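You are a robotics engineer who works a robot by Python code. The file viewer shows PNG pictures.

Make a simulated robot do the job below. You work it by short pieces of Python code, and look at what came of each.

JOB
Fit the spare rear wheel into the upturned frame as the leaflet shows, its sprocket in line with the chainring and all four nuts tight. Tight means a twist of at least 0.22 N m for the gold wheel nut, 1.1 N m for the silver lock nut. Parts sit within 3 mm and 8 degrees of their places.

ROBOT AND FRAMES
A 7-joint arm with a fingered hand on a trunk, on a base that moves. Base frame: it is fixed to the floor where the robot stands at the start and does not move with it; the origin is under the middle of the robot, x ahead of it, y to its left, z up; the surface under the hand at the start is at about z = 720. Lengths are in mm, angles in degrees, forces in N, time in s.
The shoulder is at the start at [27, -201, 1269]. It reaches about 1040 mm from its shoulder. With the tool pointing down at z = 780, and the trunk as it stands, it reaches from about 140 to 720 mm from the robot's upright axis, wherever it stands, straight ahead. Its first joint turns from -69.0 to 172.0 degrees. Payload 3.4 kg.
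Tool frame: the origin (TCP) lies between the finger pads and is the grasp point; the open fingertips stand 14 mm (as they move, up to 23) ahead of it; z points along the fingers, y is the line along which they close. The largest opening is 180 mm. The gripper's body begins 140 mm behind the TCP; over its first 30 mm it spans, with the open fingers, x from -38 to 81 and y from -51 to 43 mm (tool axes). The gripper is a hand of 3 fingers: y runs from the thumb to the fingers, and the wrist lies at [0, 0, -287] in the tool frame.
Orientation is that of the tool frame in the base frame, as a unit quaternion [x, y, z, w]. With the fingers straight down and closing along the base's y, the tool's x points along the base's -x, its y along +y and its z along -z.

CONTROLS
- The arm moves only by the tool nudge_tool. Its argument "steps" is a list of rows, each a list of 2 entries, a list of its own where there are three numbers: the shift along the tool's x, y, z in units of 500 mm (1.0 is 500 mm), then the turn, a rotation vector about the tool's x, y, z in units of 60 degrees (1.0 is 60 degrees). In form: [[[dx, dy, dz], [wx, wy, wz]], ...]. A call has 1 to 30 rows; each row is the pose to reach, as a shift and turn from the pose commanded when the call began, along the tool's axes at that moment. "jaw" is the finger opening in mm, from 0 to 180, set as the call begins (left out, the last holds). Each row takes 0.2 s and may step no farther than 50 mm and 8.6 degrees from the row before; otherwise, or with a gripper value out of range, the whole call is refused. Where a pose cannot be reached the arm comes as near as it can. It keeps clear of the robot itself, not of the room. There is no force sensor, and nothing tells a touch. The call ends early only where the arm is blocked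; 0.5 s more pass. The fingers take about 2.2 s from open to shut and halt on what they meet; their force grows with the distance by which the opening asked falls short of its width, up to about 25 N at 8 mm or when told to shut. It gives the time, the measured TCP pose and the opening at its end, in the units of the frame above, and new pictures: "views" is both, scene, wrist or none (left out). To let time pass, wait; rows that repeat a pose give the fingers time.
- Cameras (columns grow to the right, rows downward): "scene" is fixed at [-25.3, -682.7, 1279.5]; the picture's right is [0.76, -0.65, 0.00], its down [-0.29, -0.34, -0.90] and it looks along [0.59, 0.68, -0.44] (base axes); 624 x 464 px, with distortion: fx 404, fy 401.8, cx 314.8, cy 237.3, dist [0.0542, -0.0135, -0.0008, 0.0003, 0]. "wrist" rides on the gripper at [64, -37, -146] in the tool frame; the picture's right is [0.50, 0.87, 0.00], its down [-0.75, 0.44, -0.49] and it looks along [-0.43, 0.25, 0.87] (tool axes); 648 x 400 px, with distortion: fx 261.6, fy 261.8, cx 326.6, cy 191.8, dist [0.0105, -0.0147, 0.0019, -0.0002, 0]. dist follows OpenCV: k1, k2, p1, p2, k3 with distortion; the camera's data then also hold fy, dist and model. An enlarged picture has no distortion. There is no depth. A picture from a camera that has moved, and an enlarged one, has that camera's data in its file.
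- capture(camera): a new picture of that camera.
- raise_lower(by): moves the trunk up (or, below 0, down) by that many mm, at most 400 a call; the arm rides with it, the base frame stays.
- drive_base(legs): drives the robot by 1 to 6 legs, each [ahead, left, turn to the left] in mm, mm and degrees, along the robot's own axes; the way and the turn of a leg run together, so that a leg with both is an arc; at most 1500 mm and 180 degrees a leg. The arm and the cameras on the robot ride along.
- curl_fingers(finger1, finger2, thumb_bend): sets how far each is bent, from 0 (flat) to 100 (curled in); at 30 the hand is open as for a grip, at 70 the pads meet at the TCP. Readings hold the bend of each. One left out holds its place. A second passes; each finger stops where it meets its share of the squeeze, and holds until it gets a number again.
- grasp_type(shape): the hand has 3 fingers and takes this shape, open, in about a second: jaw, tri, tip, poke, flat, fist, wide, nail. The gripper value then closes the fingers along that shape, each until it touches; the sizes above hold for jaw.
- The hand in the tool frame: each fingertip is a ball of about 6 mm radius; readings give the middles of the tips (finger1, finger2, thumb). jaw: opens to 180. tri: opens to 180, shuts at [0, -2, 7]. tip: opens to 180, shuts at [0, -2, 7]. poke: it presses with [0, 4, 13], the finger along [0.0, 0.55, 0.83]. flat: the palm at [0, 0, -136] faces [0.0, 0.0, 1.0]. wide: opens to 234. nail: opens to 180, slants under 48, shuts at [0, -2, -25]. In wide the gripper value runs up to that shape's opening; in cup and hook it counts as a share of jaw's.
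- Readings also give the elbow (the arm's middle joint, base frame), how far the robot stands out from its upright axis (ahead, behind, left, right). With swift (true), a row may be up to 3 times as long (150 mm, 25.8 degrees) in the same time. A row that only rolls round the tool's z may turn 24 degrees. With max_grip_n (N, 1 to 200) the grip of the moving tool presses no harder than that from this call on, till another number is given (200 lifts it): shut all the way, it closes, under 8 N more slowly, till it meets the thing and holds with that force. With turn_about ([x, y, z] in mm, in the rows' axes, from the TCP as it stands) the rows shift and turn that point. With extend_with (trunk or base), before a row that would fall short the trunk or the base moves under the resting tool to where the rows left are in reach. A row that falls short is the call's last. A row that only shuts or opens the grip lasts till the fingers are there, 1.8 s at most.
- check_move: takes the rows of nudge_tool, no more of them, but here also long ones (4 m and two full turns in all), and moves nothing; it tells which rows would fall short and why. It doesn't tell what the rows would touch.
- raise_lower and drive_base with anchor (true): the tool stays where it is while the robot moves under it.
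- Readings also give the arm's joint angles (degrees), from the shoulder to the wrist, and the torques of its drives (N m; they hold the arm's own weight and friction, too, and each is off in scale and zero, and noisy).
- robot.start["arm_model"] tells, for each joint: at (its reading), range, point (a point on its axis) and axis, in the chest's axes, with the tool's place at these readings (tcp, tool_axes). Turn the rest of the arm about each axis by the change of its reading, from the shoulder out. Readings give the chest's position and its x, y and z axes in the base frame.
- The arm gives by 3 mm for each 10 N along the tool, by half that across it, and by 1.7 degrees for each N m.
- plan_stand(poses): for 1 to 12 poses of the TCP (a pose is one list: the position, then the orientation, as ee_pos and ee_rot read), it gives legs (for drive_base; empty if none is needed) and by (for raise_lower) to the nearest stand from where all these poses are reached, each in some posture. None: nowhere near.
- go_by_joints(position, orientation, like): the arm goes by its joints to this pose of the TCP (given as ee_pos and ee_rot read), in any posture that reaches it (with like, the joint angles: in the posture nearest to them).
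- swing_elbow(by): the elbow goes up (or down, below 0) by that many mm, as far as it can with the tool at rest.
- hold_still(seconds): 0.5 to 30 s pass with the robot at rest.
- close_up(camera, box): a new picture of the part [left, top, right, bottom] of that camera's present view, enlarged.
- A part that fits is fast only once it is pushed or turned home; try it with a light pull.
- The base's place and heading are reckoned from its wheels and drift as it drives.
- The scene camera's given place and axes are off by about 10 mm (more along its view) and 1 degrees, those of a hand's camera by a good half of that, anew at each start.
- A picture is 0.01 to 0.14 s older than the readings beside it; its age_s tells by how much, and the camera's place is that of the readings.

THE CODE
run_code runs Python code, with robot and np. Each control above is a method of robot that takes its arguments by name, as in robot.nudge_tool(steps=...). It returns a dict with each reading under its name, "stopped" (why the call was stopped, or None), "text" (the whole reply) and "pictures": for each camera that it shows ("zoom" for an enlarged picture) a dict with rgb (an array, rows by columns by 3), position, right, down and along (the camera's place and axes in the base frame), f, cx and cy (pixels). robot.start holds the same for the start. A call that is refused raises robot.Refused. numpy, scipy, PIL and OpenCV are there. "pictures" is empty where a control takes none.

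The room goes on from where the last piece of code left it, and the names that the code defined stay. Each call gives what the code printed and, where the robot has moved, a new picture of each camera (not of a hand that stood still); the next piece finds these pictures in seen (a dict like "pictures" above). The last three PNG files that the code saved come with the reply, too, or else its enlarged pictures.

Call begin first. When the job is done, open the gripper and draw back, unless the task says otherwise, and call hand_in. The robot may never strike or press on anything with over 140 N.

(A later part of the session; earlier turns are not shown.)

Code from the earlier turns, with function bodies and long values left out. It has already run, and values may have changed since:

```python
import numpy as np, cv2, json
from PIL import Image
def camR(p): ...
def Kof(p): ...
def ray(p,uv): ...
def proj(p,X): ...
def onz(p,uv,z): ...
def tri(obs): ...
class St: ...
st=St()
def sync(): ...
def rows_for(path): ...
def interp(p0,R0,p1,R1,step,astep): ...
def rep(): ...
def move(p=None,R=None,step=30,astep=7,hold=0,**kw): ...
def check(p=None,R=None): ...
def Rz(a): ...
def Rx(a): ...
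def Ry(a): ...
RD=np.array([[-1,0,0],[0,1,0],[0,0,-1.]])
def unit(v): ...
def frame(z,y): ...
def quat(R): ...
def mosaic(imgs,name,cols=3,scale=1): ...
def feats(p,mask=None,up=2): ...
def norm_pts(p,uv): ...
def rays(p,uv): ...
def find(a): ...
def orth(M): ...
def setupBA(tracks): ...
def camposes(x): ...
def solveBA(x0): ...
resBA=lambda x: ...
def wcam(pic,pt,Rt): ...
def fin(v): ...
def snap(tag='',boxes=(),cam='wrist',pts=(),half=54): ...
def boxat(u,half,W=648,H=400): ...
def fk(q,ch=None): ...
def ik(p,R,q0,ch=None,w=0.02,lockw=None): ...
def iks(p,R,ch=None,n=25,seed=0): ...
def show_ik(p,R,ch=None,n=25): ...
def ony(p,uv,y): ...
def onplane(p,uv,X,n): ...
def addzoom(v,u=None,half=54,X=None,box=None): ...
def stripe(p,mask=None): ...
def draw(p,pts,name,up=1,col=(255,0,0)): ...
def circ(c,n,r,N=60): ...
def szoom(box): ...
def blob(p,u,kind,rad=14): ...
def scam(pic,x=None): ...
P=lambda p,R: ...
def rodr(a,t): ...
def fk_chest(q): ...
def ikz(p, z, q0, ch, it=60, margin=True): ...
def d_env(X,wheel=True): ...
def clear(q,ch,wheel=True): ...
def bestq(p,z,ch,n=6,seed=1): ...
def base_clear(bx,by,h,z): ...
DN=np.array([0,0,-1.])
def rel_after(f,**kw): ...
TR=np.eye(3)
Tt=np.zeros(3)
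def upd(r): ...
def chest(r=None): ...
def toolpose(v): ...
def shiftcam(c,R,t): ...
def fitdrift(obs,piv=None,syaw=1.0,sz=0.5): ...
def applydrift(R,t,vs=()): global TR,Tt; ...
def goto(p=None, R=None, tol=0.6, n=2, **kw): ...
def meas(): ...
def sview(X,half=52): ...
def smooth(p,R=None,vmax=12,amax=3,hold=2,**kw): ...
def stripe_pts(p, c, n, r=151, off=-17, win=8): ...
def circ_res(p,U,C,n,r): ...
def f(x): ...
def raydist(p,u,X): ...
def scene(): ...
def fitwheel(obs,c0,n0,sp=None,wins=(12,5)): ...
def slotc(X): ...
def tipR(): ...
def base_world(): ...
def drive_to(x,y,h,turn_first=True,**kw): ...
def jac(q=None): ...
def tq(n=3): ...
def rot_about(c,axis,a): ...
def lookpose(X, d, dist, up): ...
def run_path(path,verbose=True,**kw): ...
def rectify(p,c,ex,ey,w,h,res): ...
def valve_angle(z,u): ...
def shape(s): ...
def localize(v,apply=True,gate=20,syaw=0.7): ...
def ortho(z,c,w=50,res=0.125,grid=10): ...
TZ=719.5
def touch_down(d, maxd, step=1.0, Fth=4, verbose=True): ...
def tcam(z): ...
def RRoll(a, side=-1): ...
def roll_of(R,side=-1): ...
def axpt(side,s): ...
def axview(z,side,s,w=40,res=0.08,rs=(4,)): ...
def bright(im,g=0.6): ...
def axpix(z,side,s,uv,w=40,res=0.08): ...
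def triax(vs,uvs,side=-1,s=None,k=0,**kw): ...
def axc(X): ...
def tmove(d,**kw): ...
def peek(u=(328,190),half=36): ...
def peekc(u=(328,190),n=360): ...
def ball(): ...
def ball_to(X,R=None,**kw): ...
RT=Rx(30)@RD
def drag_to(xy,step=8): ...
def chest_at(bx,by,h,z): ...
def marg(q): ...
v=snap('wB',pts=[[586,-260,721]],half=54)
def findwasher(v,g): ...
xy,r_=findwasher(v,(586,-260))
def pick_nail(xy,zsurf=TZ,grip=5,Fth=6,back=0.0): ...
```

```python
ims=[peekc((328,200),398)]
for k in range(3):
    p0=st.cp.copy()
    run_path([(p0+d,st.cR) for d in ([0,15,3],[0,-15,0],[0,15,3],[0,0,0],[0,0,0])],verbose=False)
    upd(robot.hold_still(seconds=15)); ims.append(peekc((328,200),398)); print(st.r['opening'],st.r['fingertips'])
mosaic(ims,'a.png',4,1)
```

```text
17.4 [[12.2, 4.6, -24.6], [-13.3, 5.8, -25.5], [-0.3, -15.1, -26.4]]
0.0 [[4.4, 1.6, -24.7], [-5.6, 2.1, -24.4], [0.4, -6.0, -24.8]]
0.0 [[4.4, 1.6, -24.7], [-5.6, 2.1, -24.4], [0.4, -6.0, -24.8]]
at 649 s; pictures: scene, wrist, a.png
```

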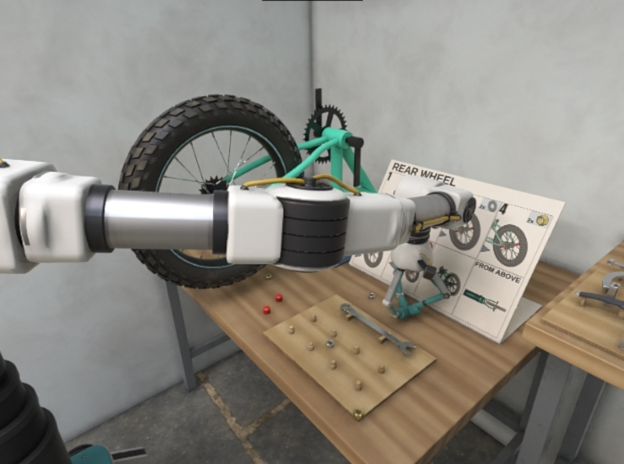

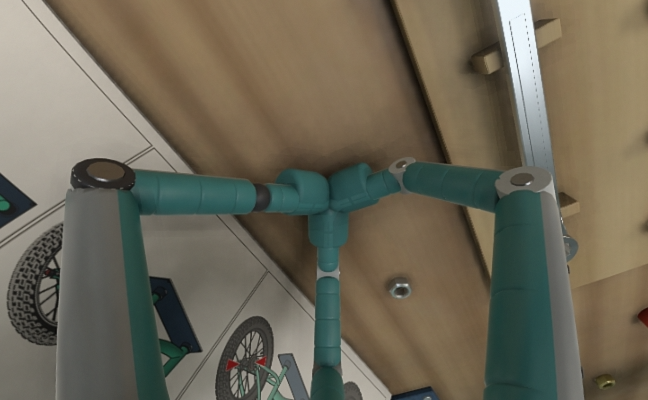

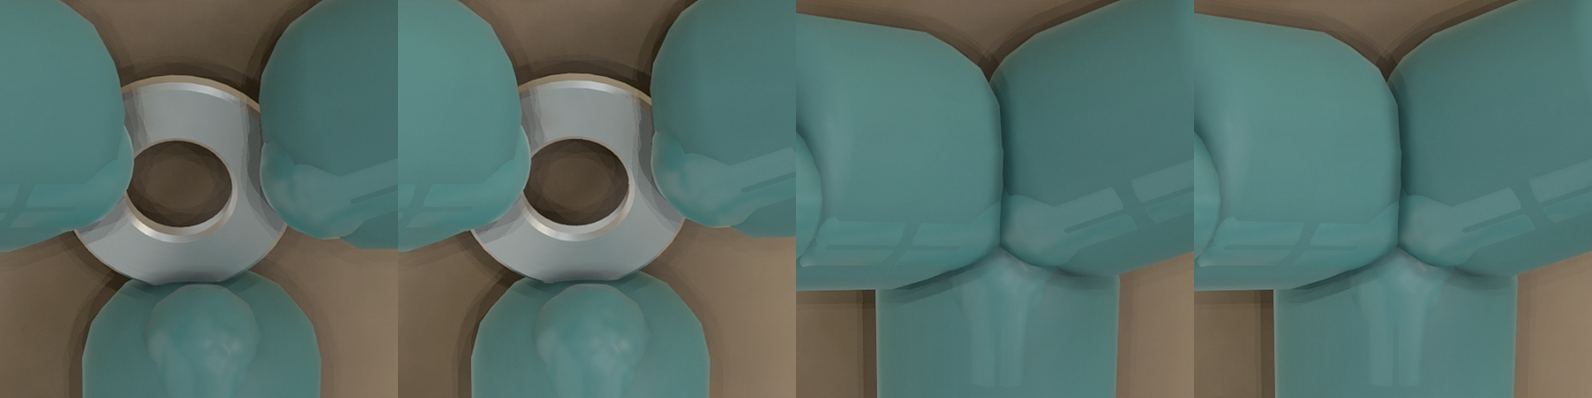

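```python
move(st.cp+[0,0,30],hold=1,verbose=False); move(jaw=36,hold=8,verbose=False)
v=snap('wB',pts=[[590,-257,721],[585,-158,727]],half=70)
mosaic([ortho(v['zc'][0],[590,-257,721.5],60,0.1),ortho(v['zc'][1],[585,-158,727.5],60,0.1)],'a.png',2)
print(findwasher(v,(590,-257)))
```

```text
(array([ 596.7, -253.2]), 10.879092407226564)
at 652 s; pictures: scene, wrist, a.png
```

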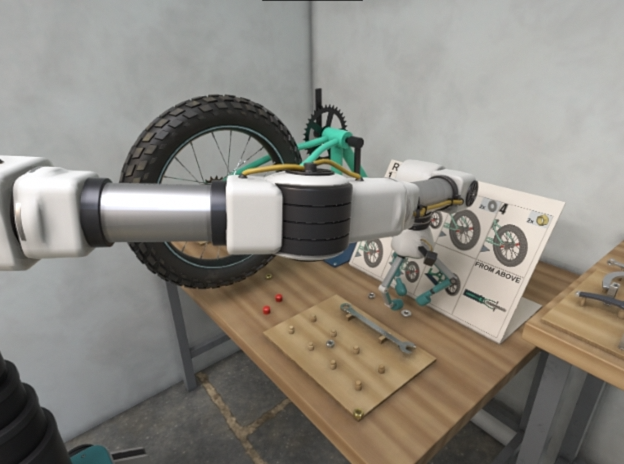

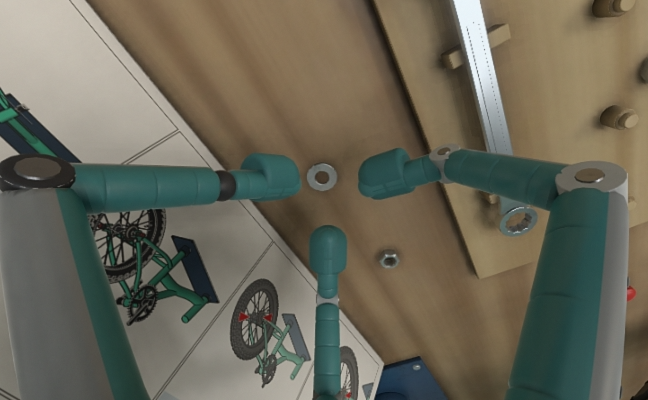

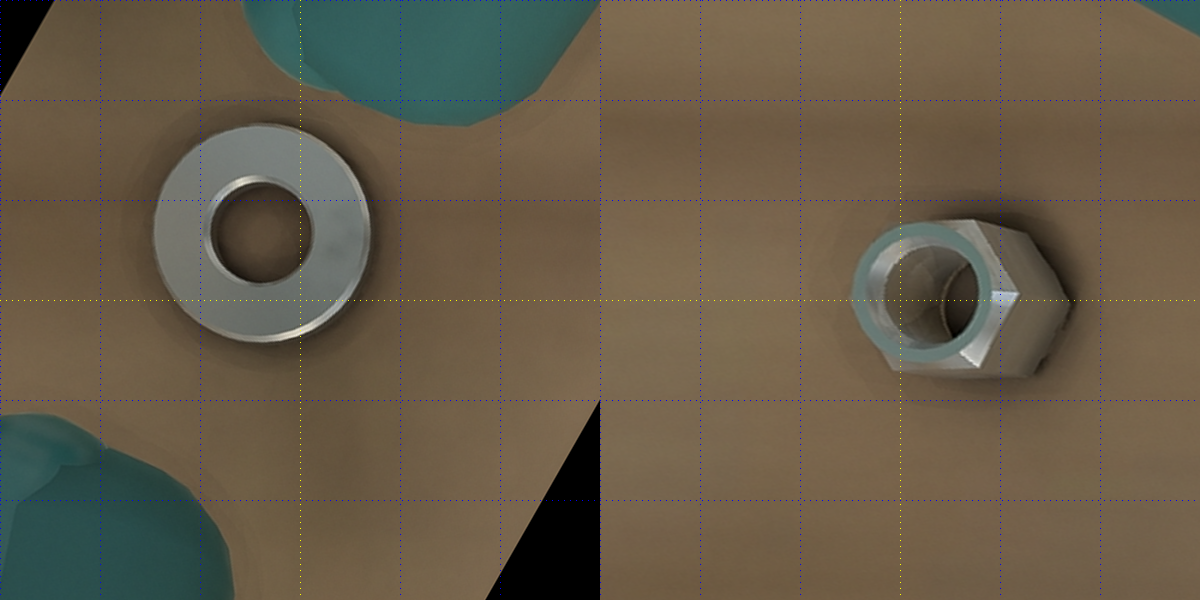

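```python
pick_nail((596.7,-253.2),grip=4,Fth=5,back=0.3)
print(st.r['opening'])
if st.r['opening']>12:
    smooth([585.7+st.cp[0]-st.p[0],-160.2+st.cp[1]-st.p[1],st.cp[2]],vmax=20,hold=1)
    v=snap('wB',boxes=[boxat((328,200),54)]); print(st.r['opening'],v['tp'])
```

```text
t=655 p [ 597.1 -253.   705.6] err [-2.1  0.6 -2.8] werr [-0.25, 0.05, -0.38] open 35.8 q [ 89.4  33.4 -97.9  39.7 -85.3  76.7  66.1]
[(-704.4, 0.4), (-705.7, 0.1), (-703.9, 0.2), (-702.2, 0.4), (-700.5, 1.3), (-700.2, 1.3), (-700.1, 1.2), (-700.0, 4.8), (-700.5, 5.0)]
t=664 p [ 599.2 -253.5  700. ] err [0.  0.1 1.8] werr [-0.28, 0.16, -0.27] open 17.5 q [ 88.7  32.6 -97.8  37.9 -85.2  76.2  65.2]
t=665 p [ 599.2 -252.3  715.1] err [0.  1.3 0.9] werr [-0.17, 0.19, -0.27] open 16.8 q [ 90.1  33.3 -97.7  39.8 -85.4  77.4  66.3]
[[11.9, 7.4, -25.1], [-12.0, 7.3, -24.8], [-0.6, -14.0, -25.9]]
16.8
t=667 p [ 584.6 -160.2  714.6] err [-1.   1.3  0.4] werr [-0.31, 0.27, -0.27] open 16.8 q [ 90.7  30.2 -98.3  49.1 -87.4  77.2  78.8]
16.8 [ 584.8 -160.2  714.5]
at 667 s; pictures: scene, wrist, a.png
```

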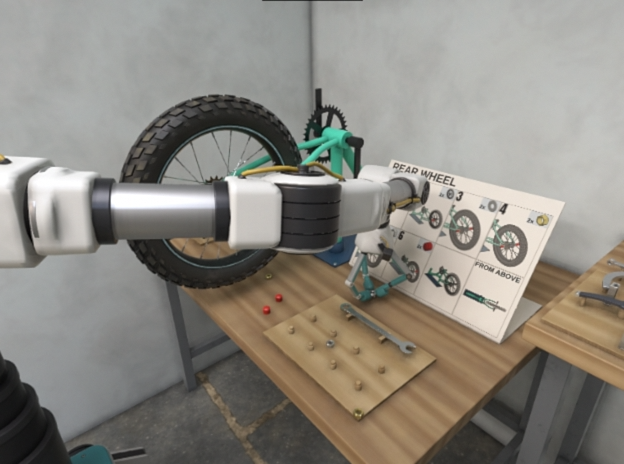

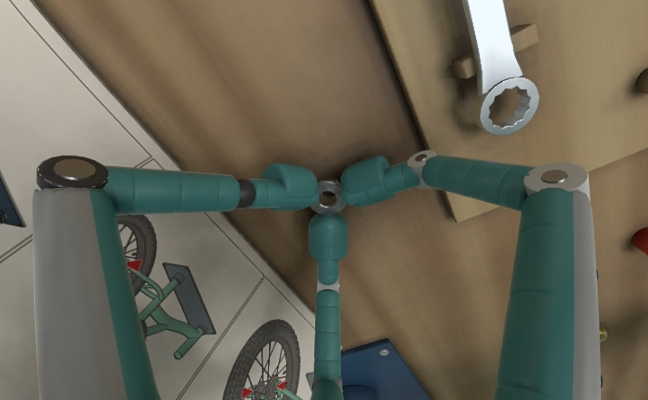

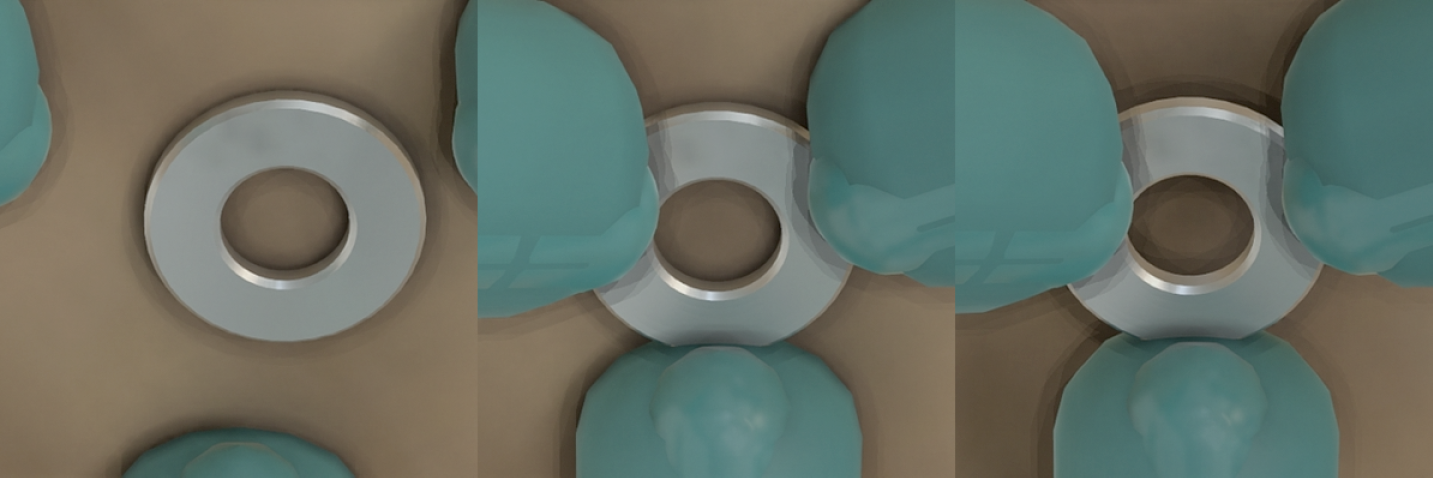

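```python
move(st.cp+[0.7,0,-2],hold=1,verbose=False)
touch_down(DN,8,0.8,2.5); zc=st.p[2]
move(jaw=32,hold=8,verbose=False); a=peekc((328,200),398)
v=snap('wB',boxes=[boxat((328,200),54)])
goto([st.p[0],st.p[1],703.3],step=2); b=peekc((328,200),398)
mosaic([a,b],'a.png',2,1.2); zs=sview([585,-160,735],52)
```

```text
[(-708.5, 0.6), (-708.3, 2.1), (-708.3, 2.3), (-708.1, 4.2)]
t=677 p [ 584.2 -161.6  703.5] err [-1.8 -0.6 -1.5] werr [-0.31, 0.27, -0.27] open 32.8 q [ 89.7  29.8 -98.2  48.1 -87.5  76.4  78.4]
at 677 s; pictures: scene, wrist, a.png
```

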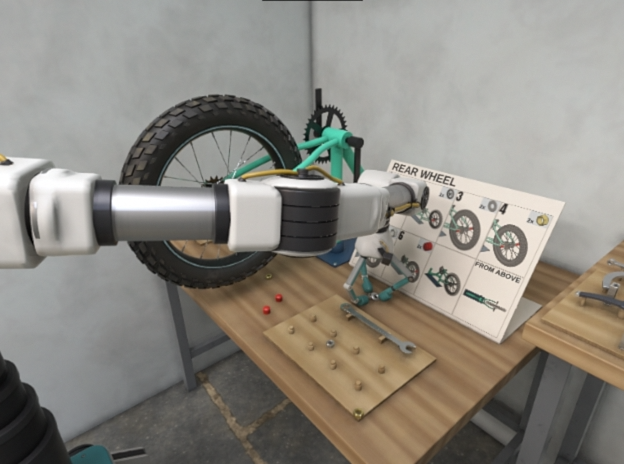

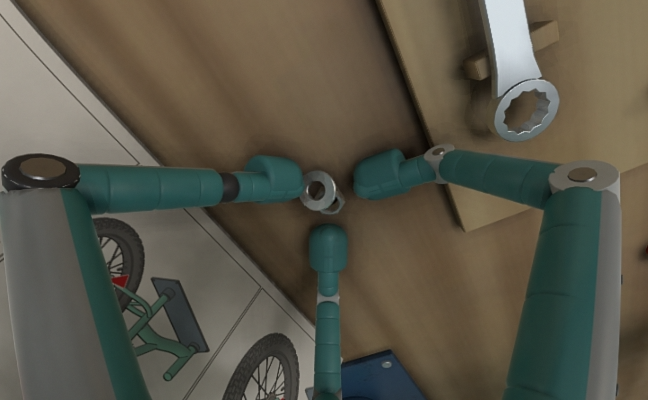

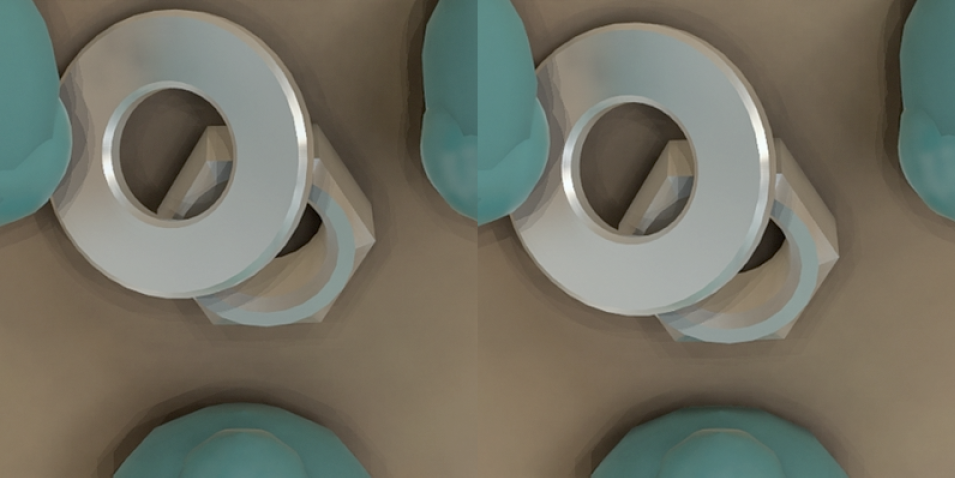

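```python
move(jaw=42,hold=5,verbose=False)
move(st.cp+[0,0,40],step=5,hold=2)
v=snap('wB',pts=[[587,-165,725]],half=54)
Image.fromarray(ortho(v['zc'][0],[587,-165,724],60,0.1)).save('a.png'); zs=sview([585,-160,735],52)
Image.fromarray(zs['rgb']).save('b.png')
```

```text
t=680 p [ 586.2 -161.5  744.3] err [ 0.2 -0.5 -0.7] werr [-0.31, 0.27, -0.27] open 42.1 q [ 93.   30.9 -97.6  50.4 -87.2  79.7  79.3]
at 681 s; pictures: scene, wrist, a.png, b.png
```

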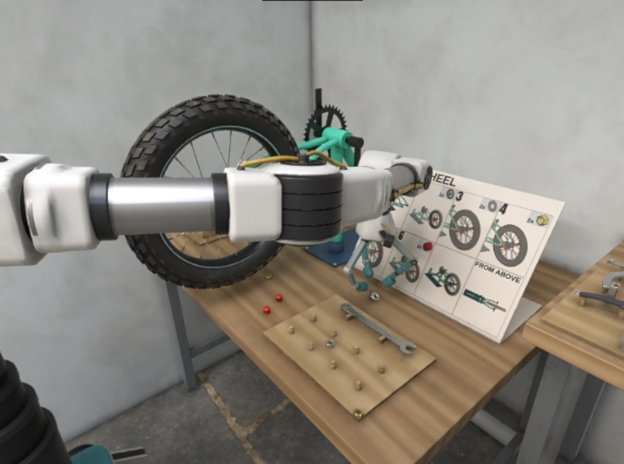

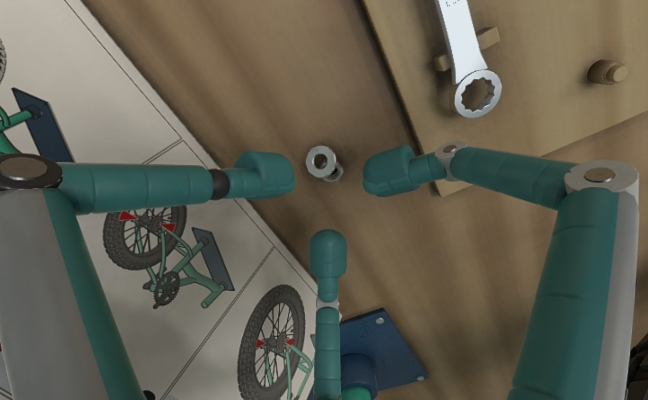

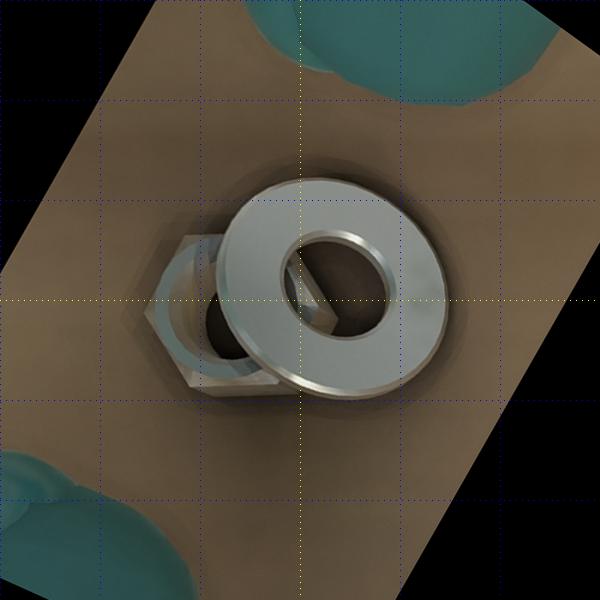

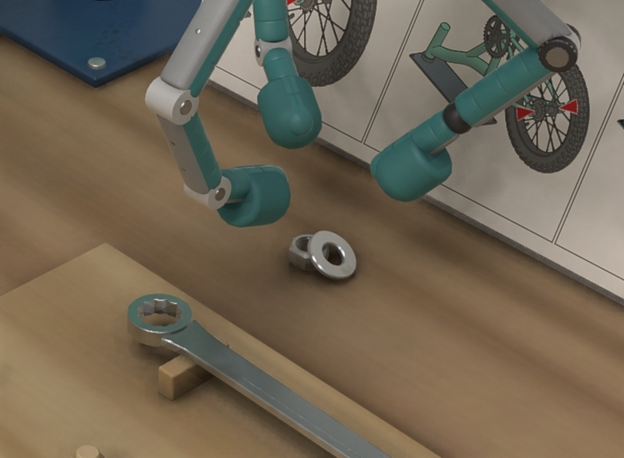

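```python
move(st.cp+[0,-20,70],verbose=False); shape('poke'); move(R=RT,max_grip_n=200,verbose=False) if False else None
move(R=RT,verbose=False)
ball_to([588.5,-167,745],RT,step=10)
ball_to([588.5,-167,737.5],RT,step=2,n=0)
p0=st.cp.copy()
run_path([(p0+d,st.cR) for d in ([0,-1,-2],[0.5,-3,-4],[1,-6,-6],[1.5,-10,-8],[2,-14,-9.5],[2,-20,-10.5],[2,-28,-10.5],[2,-38,-10.5],[2,-48,-10.5],[2,-58,-10.5],[2,-58,-10.5])]); print(ball())
move(st.cp+[0,0,14],step=5,verbose=False); move(st.cp+[0,0,50],hold=1)
zs=sview([585,-190,735],52)
```

```text
t=689 p [ 589.1 -177.1  746.8] err [ 2.3 -0.5 -2.5] werr [-0.09, 0.17, -0.23] open 0.0 q [ 81.9  37.5 -83.7  38.1 -64.9  79.5  84. ]
t=690 p [ 586.2 -175.3  742.5] err [ 0.3 -0.2 -0.5] werr [-0.09, 0.17, -0.23] open 0.0 q [ 81.4  37.7 -83.7  38.7 -64.9  79.   84.1]
t=692 p [ 589.8 -233.5  733.9] err [ 1.9 -0.4  1.4] werr [-0.09, 0.25, -0.09] open 0.0 q [ 81.1  35.8 -83.5  25.6 -63.5  83.6  73.8]
[ 590.1 -224.8  730.9]
t=695 p [ 586.2 -229.9  796.9] err [-1.7  3.2  0.4] werr [-0.2, 0.25, -0.09] open 0.0 q [ 85.8  40.1 -83.2  34.6 -64.9  86.   80.6]
at 695 s; pictures: scene, wrist, 935_zoom.png
```

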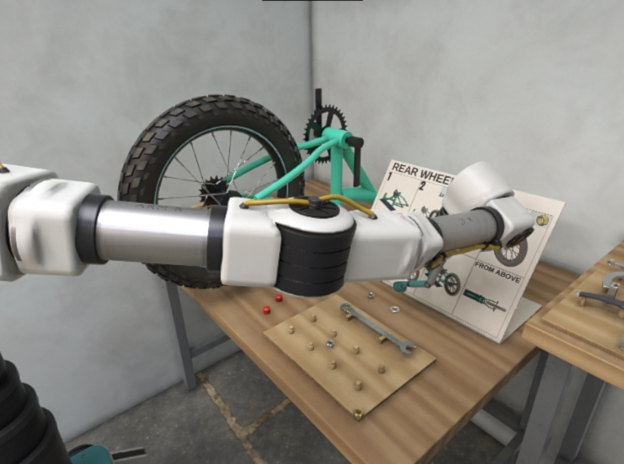

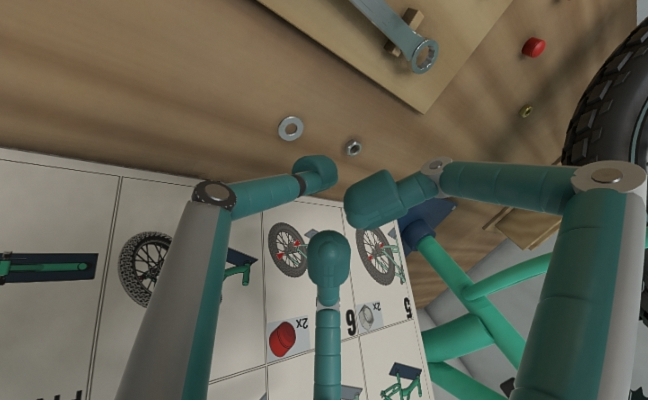

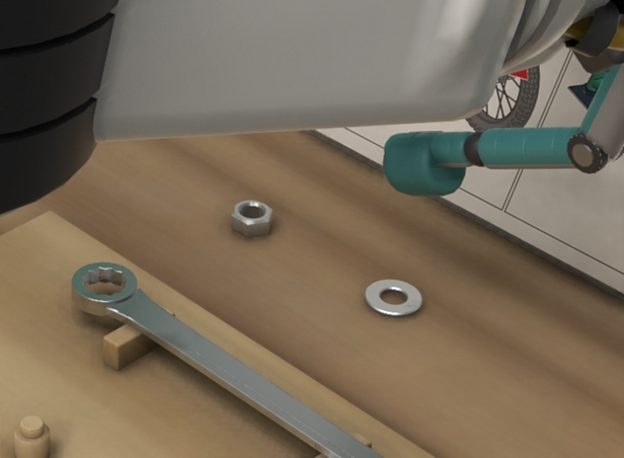

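```python
move([570,-225,810],Rz(30)@RD,verbose=False)
shape('nail'); move(jaw=36,max_grip_n=4,hold=6,verbose=False)
goto([587,-226,745],Rz(30)@RD)
v=snap('wB',pts=[[588,-229,721],[585,-158,727]],half=60)
xy,r_=findwasher(v,(588,-229)); print(xy,r_)
mosaic([ortho(v['zc'][0],[588,-229,721.5],60,0.1),ortho(v['zc'][1],[585,-158,727.5],60,0.1)],'b.png',2)
```

```text
t=705 p [ 586.8 -226.2  744.2] err [-0.5  0.8 -1.8] werr [-0.03, 0.11, -0.13] open 35.3 q [ 92.5  35.5 -96.9  48.  -86.9  79.7  72.2]
[ 587.9 -227.2] 10.825460052490236
at 705 s; pictures: scene, wrist, b.png
```

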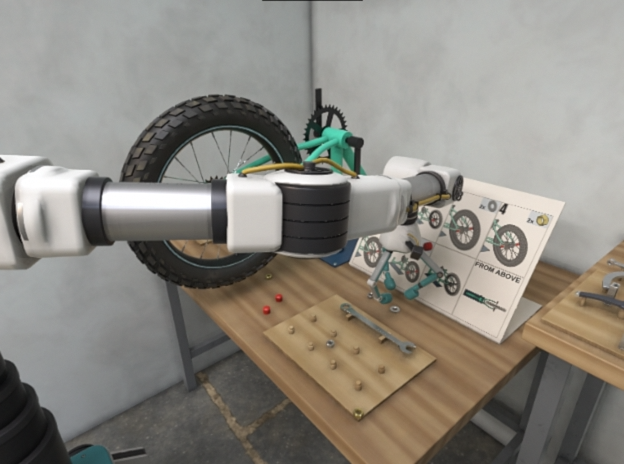

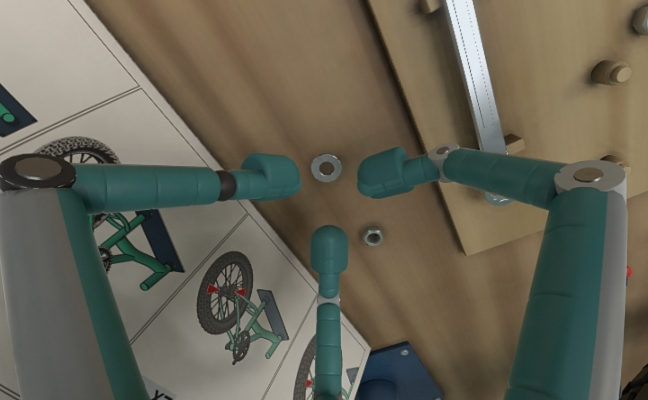

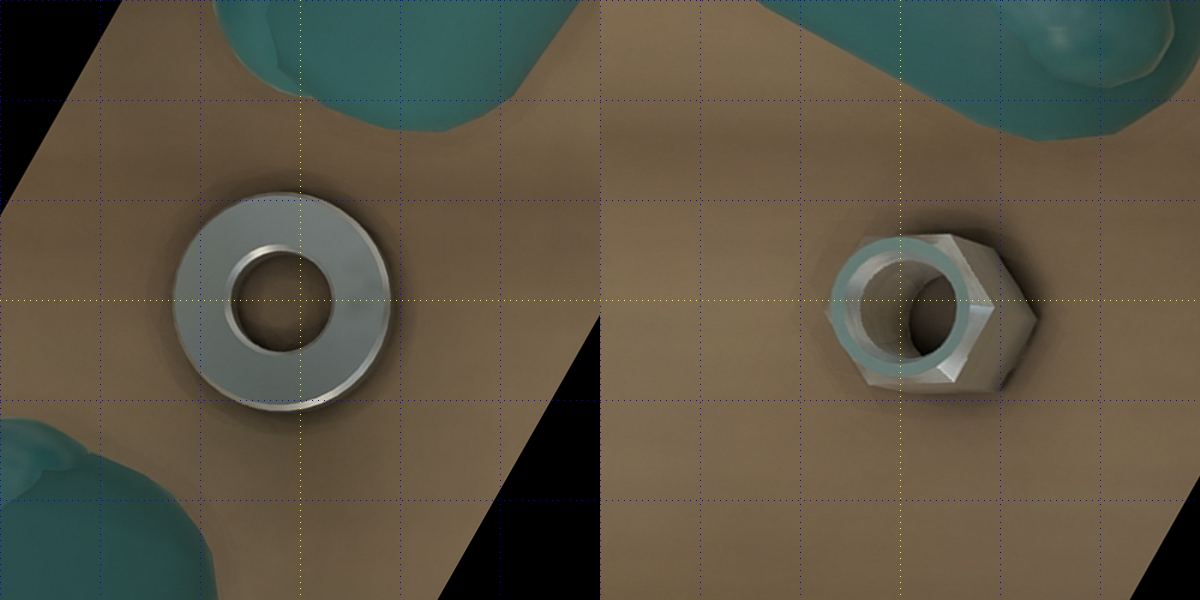

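```python
pick_nail(xy,grip=4,Fth=5,back=0.3)
print(st.r['opening'])
if st.r['opening']>12:
    smooth([584.3+st.cp[0]-st.p[0],-158.2+st.cp[1]-st.p[1],st.cp[2]],vmax=20,hold=1)
    goto([584.3,-158.2,711],step=2,tol=0.8)
    move(st.cp+[0,0,709.6-meas()[0][2]],hold=2); print(meas()[0])
    a=peekc((328,200),398)
    move(jaw=32,hold=8,verbose=False); b=peekc((328,200),398)
    mosaic([a,b],'b.png',2,1.2)
```

```text
t=708 p [ 586.5 -228.1  705.3] err [ 0.2 -0.9 -1. ] werr [-0.03, 0.11, -0.13] open 35.3 q [ 89.1  34.3 -96.9  45.6 -87.2  76.6  71.1]
[(-703.1, 0.3), (-701.7, -0.1), (-702.5, 0.5), (-702.0, 3.1), (-699.0, 2.8), (-701.9, 4.2), (-702.0, 4.5), (-700.8, 6.2)]
t=717 p [ 587.1 -227.8  700.8] err [ 0.8 -0.6  3.7] werr [-0.11, -0.03, -0.24] open 18.3 q [ 88.5  33.8 -96.8  44.6 -87.2  76.   70.6]
t=718 p [ 587.  -227.5  712.6] err [ 0.7 -0.3 -0.5] werr [-0.03, 0.11, -0.24] open 17.7 q [ 89.6  34.5 -96.7  46.1 -87.3  77.1  71.3]
[[12.2, 6.2, -25.6], [-11.7, 7.3, -25.0], [0.0, -13.9, -26.3]]
17.7
t=720 p [ 582.7 -157.9  712.7] err [-0.8  0.1 -0.4] werr [-0.14, 0.08, -0.24] open 17.7 q [ 89.9  30.3 -97.   49.7 -88.5  77.3  79.3]
t=721 p [ 583.6 -158.3  711.6] err [-1.5 -0.   0.2] werr [-0.03, 0.11, -0.24] open 17.3 q [ 89.7  30.2 -96.9  49.1 -88.4  77.2  78.8]
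t=722 p [ 582.4 -157.1  709.1] err [-2.7  1.2 -0.3] werr [-0.03, 0.11, -0.24] open 16.7 q [ 89.5  30.1 -96.9  49.  -88.4  77.   78.8]
[ 583.5 -156.3  709.2]
at 724 s; pictures: scene, wrist, a.png, b.png
```

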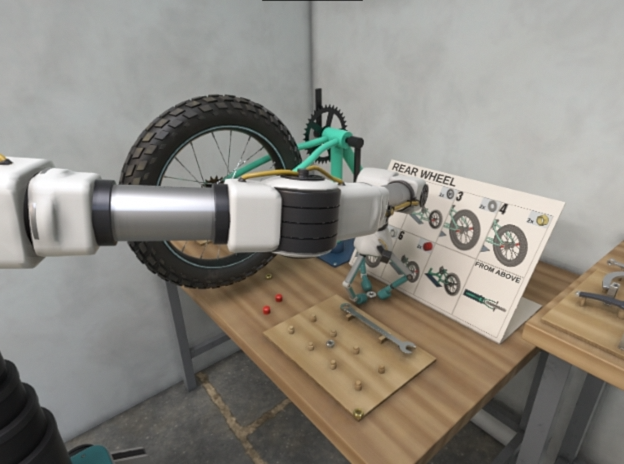

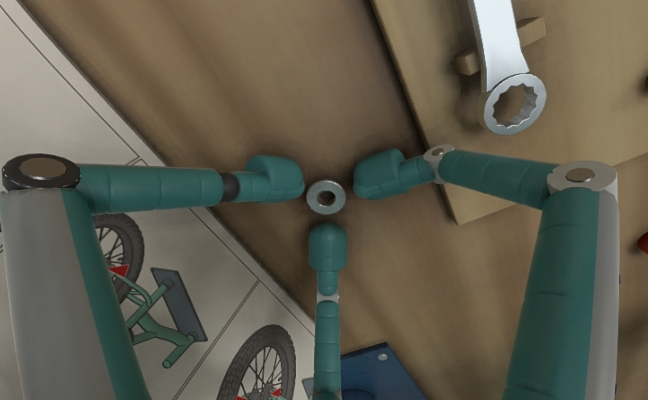

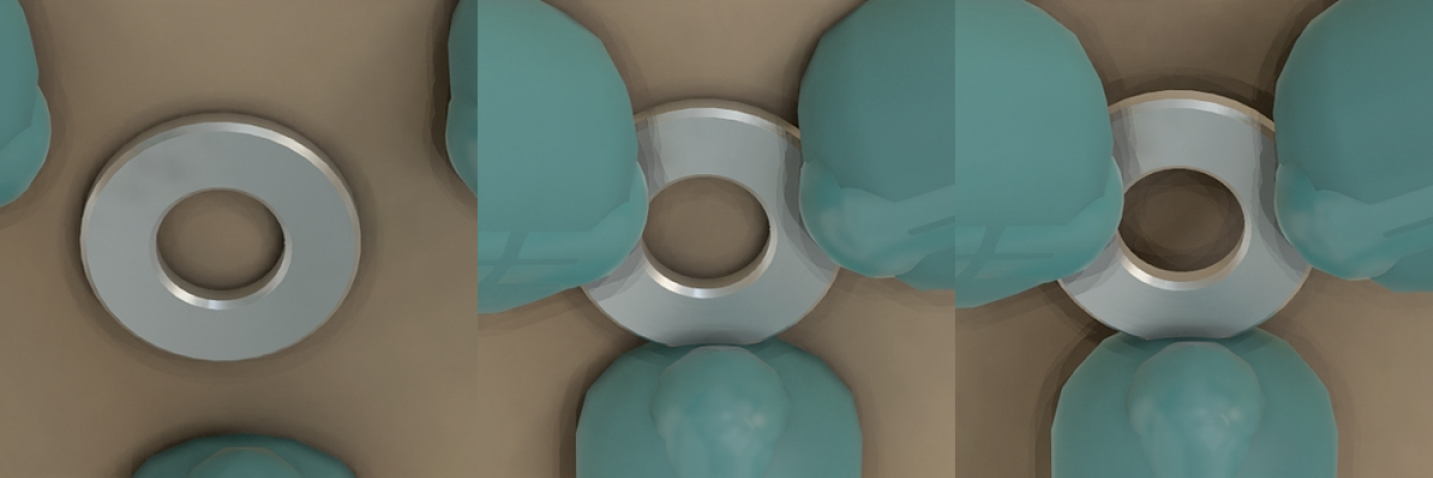

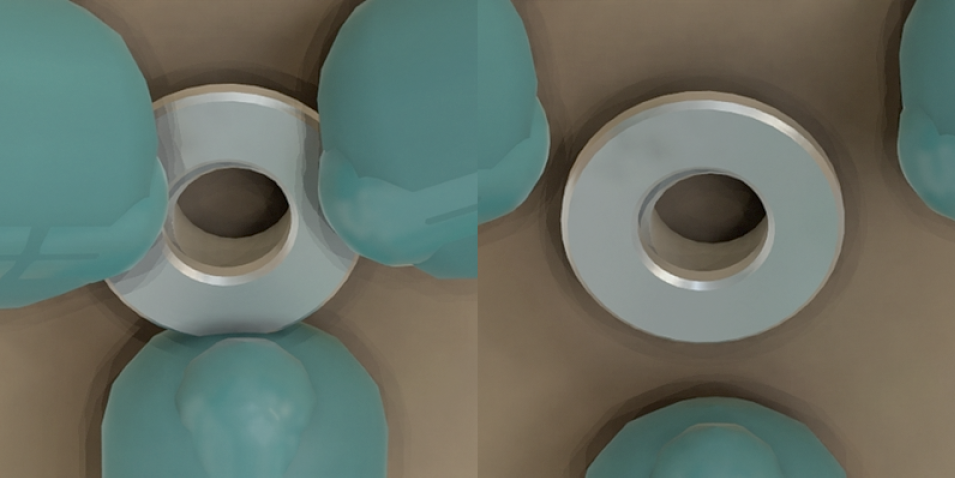

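```python
move(st.cp+[0,-0.5,-5.2],step=2,hold=2); 
move(jaw=0,max_grip_n=5,hold=8); ims=[peekc((328,205),398)]
move(st.cp+[0,0,12],step=4,hold=2); ims.append(peekc((328,205),398))
move(st.cp+[0,-40,0],step=10,hold=2,verbose=False)
for k in range(2):
    p0=st.cp.copy()
    run_path([(p0+d,st.cR) for d in ([0,15,3],[0,-15,0],[0,15,3],[0,0,0],[0,0,0])],verbose=False)
    upd(robot.hold_still(seconds=20)); ims.append(peekc((328,205),398)); print(st.r['opening'],st.r['fingertips'])
mosaic(ims,'a.png',4,1)
```

```text
t=726 p [ 586.  -157.6  703.4] err [ 0.9  1.2 -0.8] werr [-0.03, 0.11, -0.13] open 32.3 q [ 89.1  29.7 -96.9  48.1 -88.4  76.6  78.4]
t=728 p [ 586.3 -157.8  703.4] err [ 1.2  1.  -0.8] werr [-0.03, 0.11, -0.24] open 18.7 q [ 89.1  29.7 -96.9  48.  -88.4  76.6  78.3]
t=729 p [ 584.5 -157.5  715.8] err [-0.6  1.3 -0.4] werr [-0.03, 0.11, -0.24] open 18.6 q [ 90.   30.2 -96.8  49.2 -88.4  77.6  78.9]
18.6 [[13.3, 6.7, -25.5], [-12.4, 8.6, -26.0], [0.4, -16.5, -25.2]]
19.3 [[13.3, 8.1, -25.1], [-14.8, 6.5, -25.4], [0.5, -14.4, -25.2]]
at 773 s; pictures: scene, wrist, a.png
```

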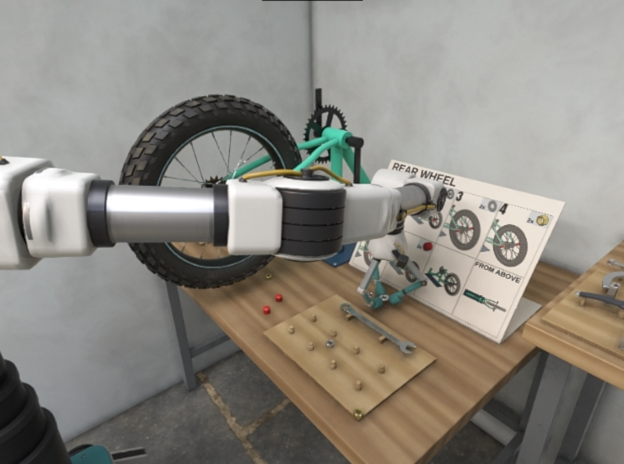

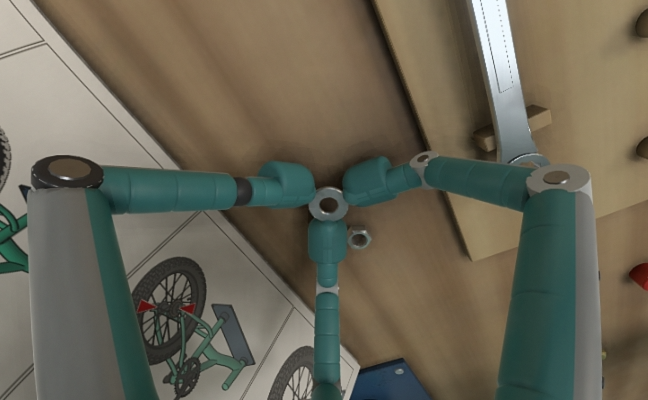

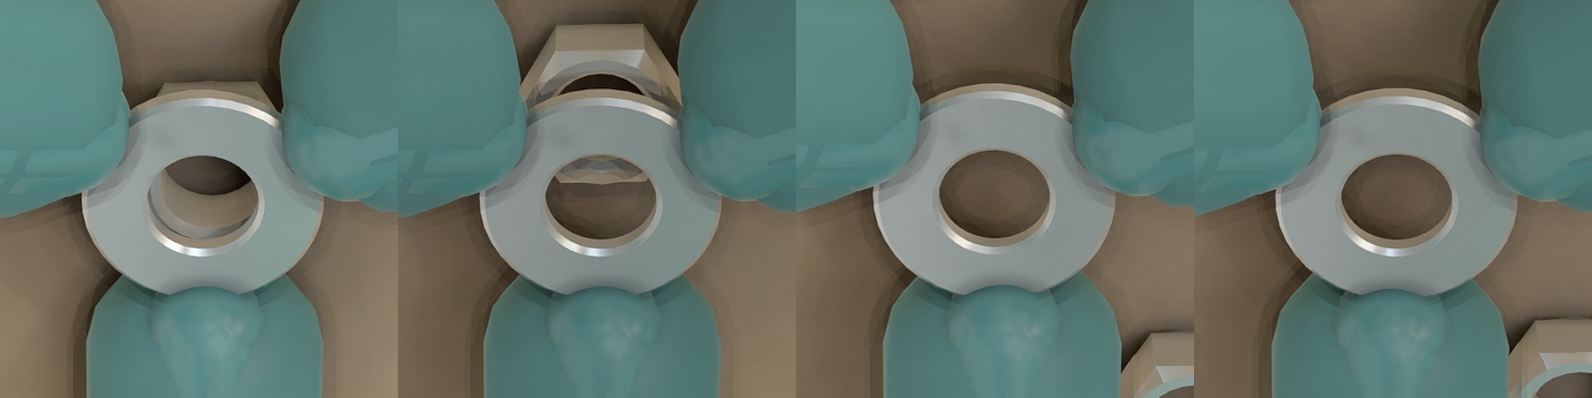

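```python
smooth([500,-200,900],vmax=25,verbose=False)
smooth([400,-170,1000],Rz(110)@RD,vmax=25,amax=7,verbose=False)
rel_after(robot.raise_lower,by=295)
smooth([330,60,1290],vmax=25)
print(st.r['elbow'],st.r['opening'])
def elbow(): return TR@np.array(st.r['elbow'])+Tt
drive_to(-180,170,0,anchor=True); print(elbow(),st.r['opening'])
drive_to(-180,170,40,anchor=True); print(elbow(),st.r['opening'])
```

```text
None [-145.6, 75.0, -0.6] [-139.0, 69.9, 1420.6] [638.0, 285.0, 271.0, 551.0]
t=786 p [ 400.1 -170.4 1293.5] err [0. 0. 0.] werr [0.0, 0.0, 0.0] open 19.3 q [ 95.3  47.5 -73.   85.6 -88.6 111.3  18.2]
t=790 p [ 330.5   59.7 1290.5] err [ 0.5 -0.3  0.5] werr [0.17, 0.44, -0.09] open 18.9 q [102.7  25.8 -83.7  92.4 -77.9 101.4  48. ]
[222.9, -265.3, 1505.1] 18.9
None [-182.9, 177.8, 0.1] [-180.1, 177.6, 1422.5] [617.0, 280.0, 271.0, 486.0]
t=793 p [ 330.7   70.6 1291.4] err [0. 0. 0.] werr [0.0, 0.0, 0.0] open 18.6 q [101.9  37.1 -83.4  90.9 -80.3 103.7  35.5]
[ 162.  -230.3 1491.6] 18.6
None [-187.3, 174.4, 38.8] [-178.7, 169.0, 1422.7] [422.0, 281.0, 270.0, 663.0]
t=800 p [ 330.9   65.4 1290.4] err [0. 0. 0.] werr [0.0, 0.0, 0.0] open 19.2 q [104.9  87.8 -79.7 114.7 -78.5 112.7  48.4]
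[ 234.  -243.7 1437.4] 19.2
at 800 s; pictures: scene, wrist
```

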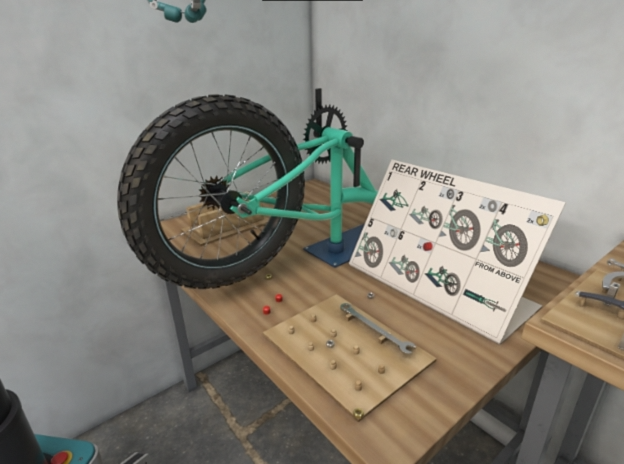

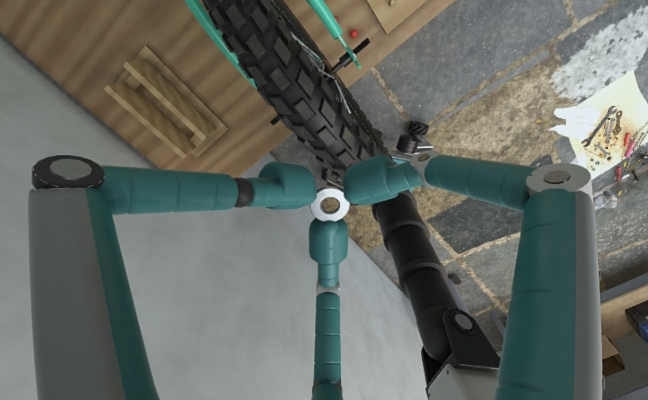

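```python
smooth([400,300,1290],vmax=25); print(elbow())
smooth([400,300,1100],vmax=25); print(elbow())
drive_to(-180,170,80,anchor=True); print(elbow(),st.r['opening'])
ch=chest_at(-180,170,117,1423)
Q=iks(np.array([400,300,1100.]),st.cR,ch,25)
for q in Q: print(np.round(q),np.round(fk(q,ch)[2][3]))
```

```text
t=804 p [ 399.5  298.6 1290.8] err [-0.5 -1.4  0.8] werr [0.0, 0.0, 0.0] open 19.3 q [100.9  52.2 -82.4  87.2 -84.  106.7  55.5]
[ 337.3  -33.9 1477.8]
t=806 p [ 398.7  298.6 1099.2] err [-1.3 -1.4 -0.8] werr [0.03, -0.16, 0.16] open 18.7 q [ 83.9  55.1 -87.1  92.2 -93.7  88.2  56.2]
[ 337.5  -50.9 1405.8]
None [-184.6, 174.0, 80.2] [-176.0, 172.5, 1428.9] [274.0, 283.0, 257.0, 658.0]
t=814 p [ 399.6  292.6 1099.6] err [0. 0. 0.] werr [0.0, 0.0, 0.0] open 19.2 q [ 79.1 118.4 -89.9 115.  -89.4  79.1  57.7]
[ 346.1  -54.8 1455.4] 19.2
[ -66.    8.   99.  112. -108.  109.   33.] [ 223.    9. 1278.]
[ -66.    6.   93.  134.   76. -110. -125.] [ 213.    3. 1274.]
[ -66.    8.   99.  112. -108.  109.   33.] [ 223.    9. 1278.]
[-66. 123. -94. 112. -97. -71. 110.] [ 216.  583. 1501.]
[ -66.    8.   99.  112. -108.  109.   33.] [ 223.    9. 1278.]
[ -62.    7.   95.  134.   74. -114. -126.] [ 211.   16. 1248.]
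[ -61.    7.   95.  133.   74. -115. -127.] [ 210.   18. 1245.]
[ -61.    7.   95.  133.   74. -115. -127.] [ 210.   18. 1245.]
[ -61.    7.   95.  133.   74. -115. -127.] [ 210.   18. 1245.]
[ -61.    7.   95.  133.   74. -115. -127.] [ 210.   18. 1245.]
[ -61.    7.   95.  133.   74. -115. -127.] [ 210.   18. 1245.]
[   7.  143. -126.  131.   48.   21.  -68.] [ 237.  349. 1712.]
[  17.  147. -129.  127.   22.   18.  -45.] [ 242.  289. 1716.]
[  17.  147. -109.  127.  162.  -18. -171.] [ 242.  300. 1715.]
[  44.   48.  111.  113.  -68. -115.  116.] [ 195.  556. 1249.]
[ 81.  56. 100. 112. -85. -91. 110.] [ 205.  598. 1388.]
[119.  55.  82. 134.  89.  68. -92.] [ 208.  582. 1524.]
[124.  54.  80. 134.  88.  65. -91.] [ 210.  575. 1540.]
[154.  49.  66. 134.  79.  44. -89.] [ 222.  500. 1640.]
[170.  44.  60. 133.  70.  32. -84.] [ 229.  436. 1683.]
[170.  44.  60. 133.  70.  32. -84.] [ 229.  436. 1683.]
at 814 s; pictures: scene, wrist
```

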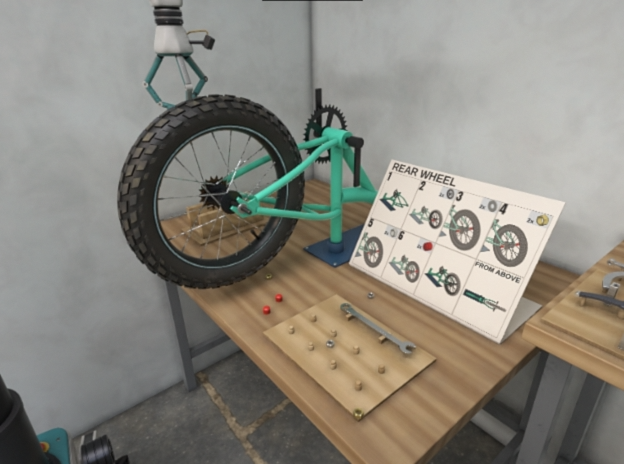

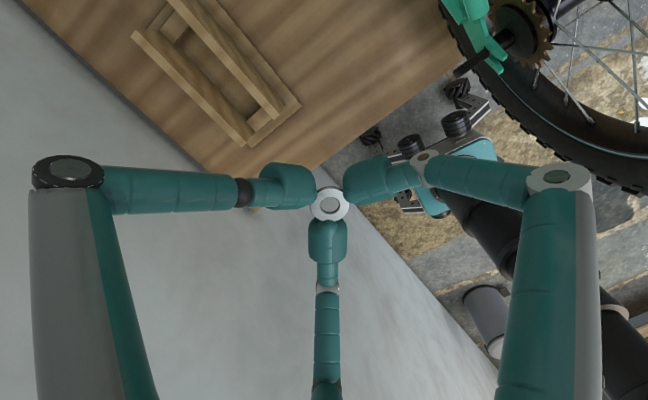

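```python
def zt_(a): return np.array([0,-np.sin(np.radians(a)),-np.cos(np.radians(a))])
seq=[([400,300,1000],0),([400,300,920],0),([390,280,930],20),([380,260,940],40),([370,240,950],60),([362,220,960],75),([358,200,969],90),([356,130,969],90)]
for h in (80,90,100):
  for b in [(-180,170),(-130,230)]:
    ch=chest_at(b[0],b[1],h,1428); q=st.q.copy(); print(h,b)
    for p,a in seq:
        q,e=ikz(np.array(p,float),zt_(a),q,ch,30); print('   ',a,np.round(q[:6]),round(e),np.round(fk(q,ch)[2][3]),round(clear(q,ch)[0]))
```

```text
80 (-180, 170)
    0 [  70.  111. -100.  109.  -92.   61.] 0 [ 369.  -10. 1462.] 116
    0 [  60.  103. -103.  102.  -93.   47.] 0 [ 389.   40. 1451.] 86
    20 [ 55.  93. -93.  97. -95.  72.] 0 [ 403.   98. 1421.] 121
    40 [ 58.  81. -95.  88. -95.  93.] 0 [ 404.  164. 1379.] 93
    60 [  70.   68. -118.   75.  -88.  102.] 0 [ 389.  247. 1356.] 86
    75 [  69.   59. -128.   65.  -81.  109.] 0 [ 367.  296. 1329.] 78
    90 [  63.   50. -136.   54.  -76.  115.] 4 [ 337.  328. 1288.] 88
    90 [  60.   58. -132.   65.  -80.  112.] 0 [ 363.  279. 1298.] 75
80 (-130, 230)
    0 [  66.  119. -101.  120.  -96.   55.] 0 [ 391.    8. 1492.] 116
    0 [  54.  109. -105.  113. -100.   41.] 0 [ 426.   70. 1479.] 86
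    20 [ 49.  99. -93. 110. -99.  66.] 0 [ 447.  127. 1447.] 121
    40 [ 47.  87. -89. 101. -97.  88.] 0 [ 455.  186. 1395.] 125
    60 [  60.   75. -109.   89.  -91.  101.] 0 [ 448.  258. 1354.] 86
    75 [  65.   65. -125.   80.  -83.  106.] 0 [ 432.  315. 1333.] 78
    90 [  61.   56. -132.   70.  -76.  111.] 0 [ 407.  351. 1295.] 88
    90 [  55.   63. -128.   77.  -82.  108.] 0 [ 425.  303. 1300.] 75
90 (-180, 170)
    0 [  65.  124. -104.  111.  -88.   53.] 0 [ 359.   18. 1502.] 116
    0 [  54.  113. -109.  104.  -87.   36.] 0 [ 387.   86. 1493.] 86
    20 [ 45. 104. -95. 100. -89.  60.] 0 [ 402.  146. 1471.] 121
    40 [ 40.  93. -87.  91. -90.  83.] 0 [ 407.  201. 1420.] 130
    60 [ 48.  81. -97.  79. -89. 101.] 0 [ 396.  257. 1364.] 86
    75 [  59.   71. -120.   70.  -81.  106.] 0 [ 376.  311. 1339.] 78
    90 [  56.   62. -130.   60.  -75.  112.] 0 [ 348.  348. 1298.] 88
    90 [  50.   68. -125.   68.  -79.  107.] 0 [ 369.  305. 1308.] 75
90 (-130, 230)
    0 [  54.  130. -105.  121.  -91.   41.] 0 [ 386.   67. 1557.] 116
    0 [  41.  116. -107.  114.  -96.   25.] 0 [ 430.  151. 1530.] 86
    20 [ 34. 108. -92. 112. -94.  51.] 0 [ 446.  200. 1504.] 121
    40 [ 29.  97. -83. 104. -91.  75.] 0 [ 457.  246. 1446.] 130
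    60 [ 31.  85. -85.  93. -90.  96.] 0 [ 452.  286. 1376.] 86
    75 [  45.   77. -106.   84.  -85.  103.] 0 [ 438.  328. 1339.] 78
    90 [  51.   67. -125.   74.  -76.  107.] 0 [ 414.  375. 1303.] 88
    90 [  42.   72. -119.   80.  -80.  102.] 0 [ 428.  336. 1309.] 75
100 (-180, 170)
    0 [  53.  133. -111.  111.  -77.   37.] 0 [ 346.   84. 1566.] 116
    0 [  43.  119. -117.  105.  -70.   20.] 0 [ 380.  167. 1538.] 86
    20 [ 25. 111. -95. 102. -75.  41.] 0 [ 387.  241. 1530.] 121
    40 [ 18. 102. -83.  94. -78.  66.] 0 [ 393.  281. 1477.] 130
    60 [ 16.  90. -77.  83. -81.  90.] 0 [ 390.  308. 1401.] 86
    75 [ 27.  81. -90.  74. -82. 102.] 0 [ 377.  330. 1349.] 78
    90 [  43.   71. -120.   63.  -73.  107.] 0 [ 349.  375. 1308.] 88
    90 [  33.   76. -115.   71.  -75.  101.] 0 [ 365.  344. 1318.] 75
100 (-130, 230)
    0 [  36.  134. -115.  121.  -73.   17.] 0 [ 381.  182. 1624.] 116
    0 [  28.  118. -117.  114.  -77.    3.] 0 [ 426.  263. 1561.] 86
    20 [  6. 113. -90. 113. -80.  26.] 0 [ 426.  337. 1553.] 121
    40 [  2. 105. -77. 106. -80.  54.] 0 [ 437.  355. 1501.] 130
    60 [  0.  93. -69.  95. -81.  80.] 0 [ 442.  363. 1420.] 86
    75 [  6.  84. -74.  87. -82.  96.] 0 [ 435.  367. 1358.] 78
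    90 [  26.   75. -102.   77.  -76.  103.] 0 [ 414.  397. 1310.] 88
    90 [  21.   77. -106.   82.  -76.   94.] 0 [ 421.  382. 1318.] 75
at 814 s; pictures: none, as the robot has not moved
```

```python
R0=st.cR.copy()
smooth([400,300,940],vmax=25); print(elbow())
smooth([385,275,950],Rx(-40)@R0,vmax=20,amax=6); print(elbow())
drive_to(-140,220,98,anchor=True); print(elbow(),st.r['opening'],clear(st.q,chest()))
```

```text
t=818 p [399.8 301.7 939.7] err [-0.2  1.7 -0.3] werr [0.0, 0.0, 0.0] open 19.0 q [  73.3  107.  -109.   106.5  -95.8   55.    61.6]
[ 377.9    8.  1436.7]
t=820 p [383.8 277.1 948.5] err [-1.2  2.1 -1.5] werr [-0.01, -0.0, -0.18] open 19.1 q [  68.9   80.8 -104.8   88.   -93.6   94.3   70.2]
[ 404.8  175.5 1381.9]
None [-142.5, 224.5, 97.7] [-131.5, 224.3, 1416.9] [272.0, 280.0, 270.0, 678.0]
t=826 p [388.6 276.  948. ] err [0. 0. 0.] werr [0.0, 0.0, 0.0] open 18.6 q [  59.1  106.7 -111.4  105.1  -90.7   78.4   75.6]
[ 442.5  239.2 1449.4] 18.6 (np.float64(118.18143582993497), (3, 'wall'))
at 826 s; pictures: scene, wrist
```

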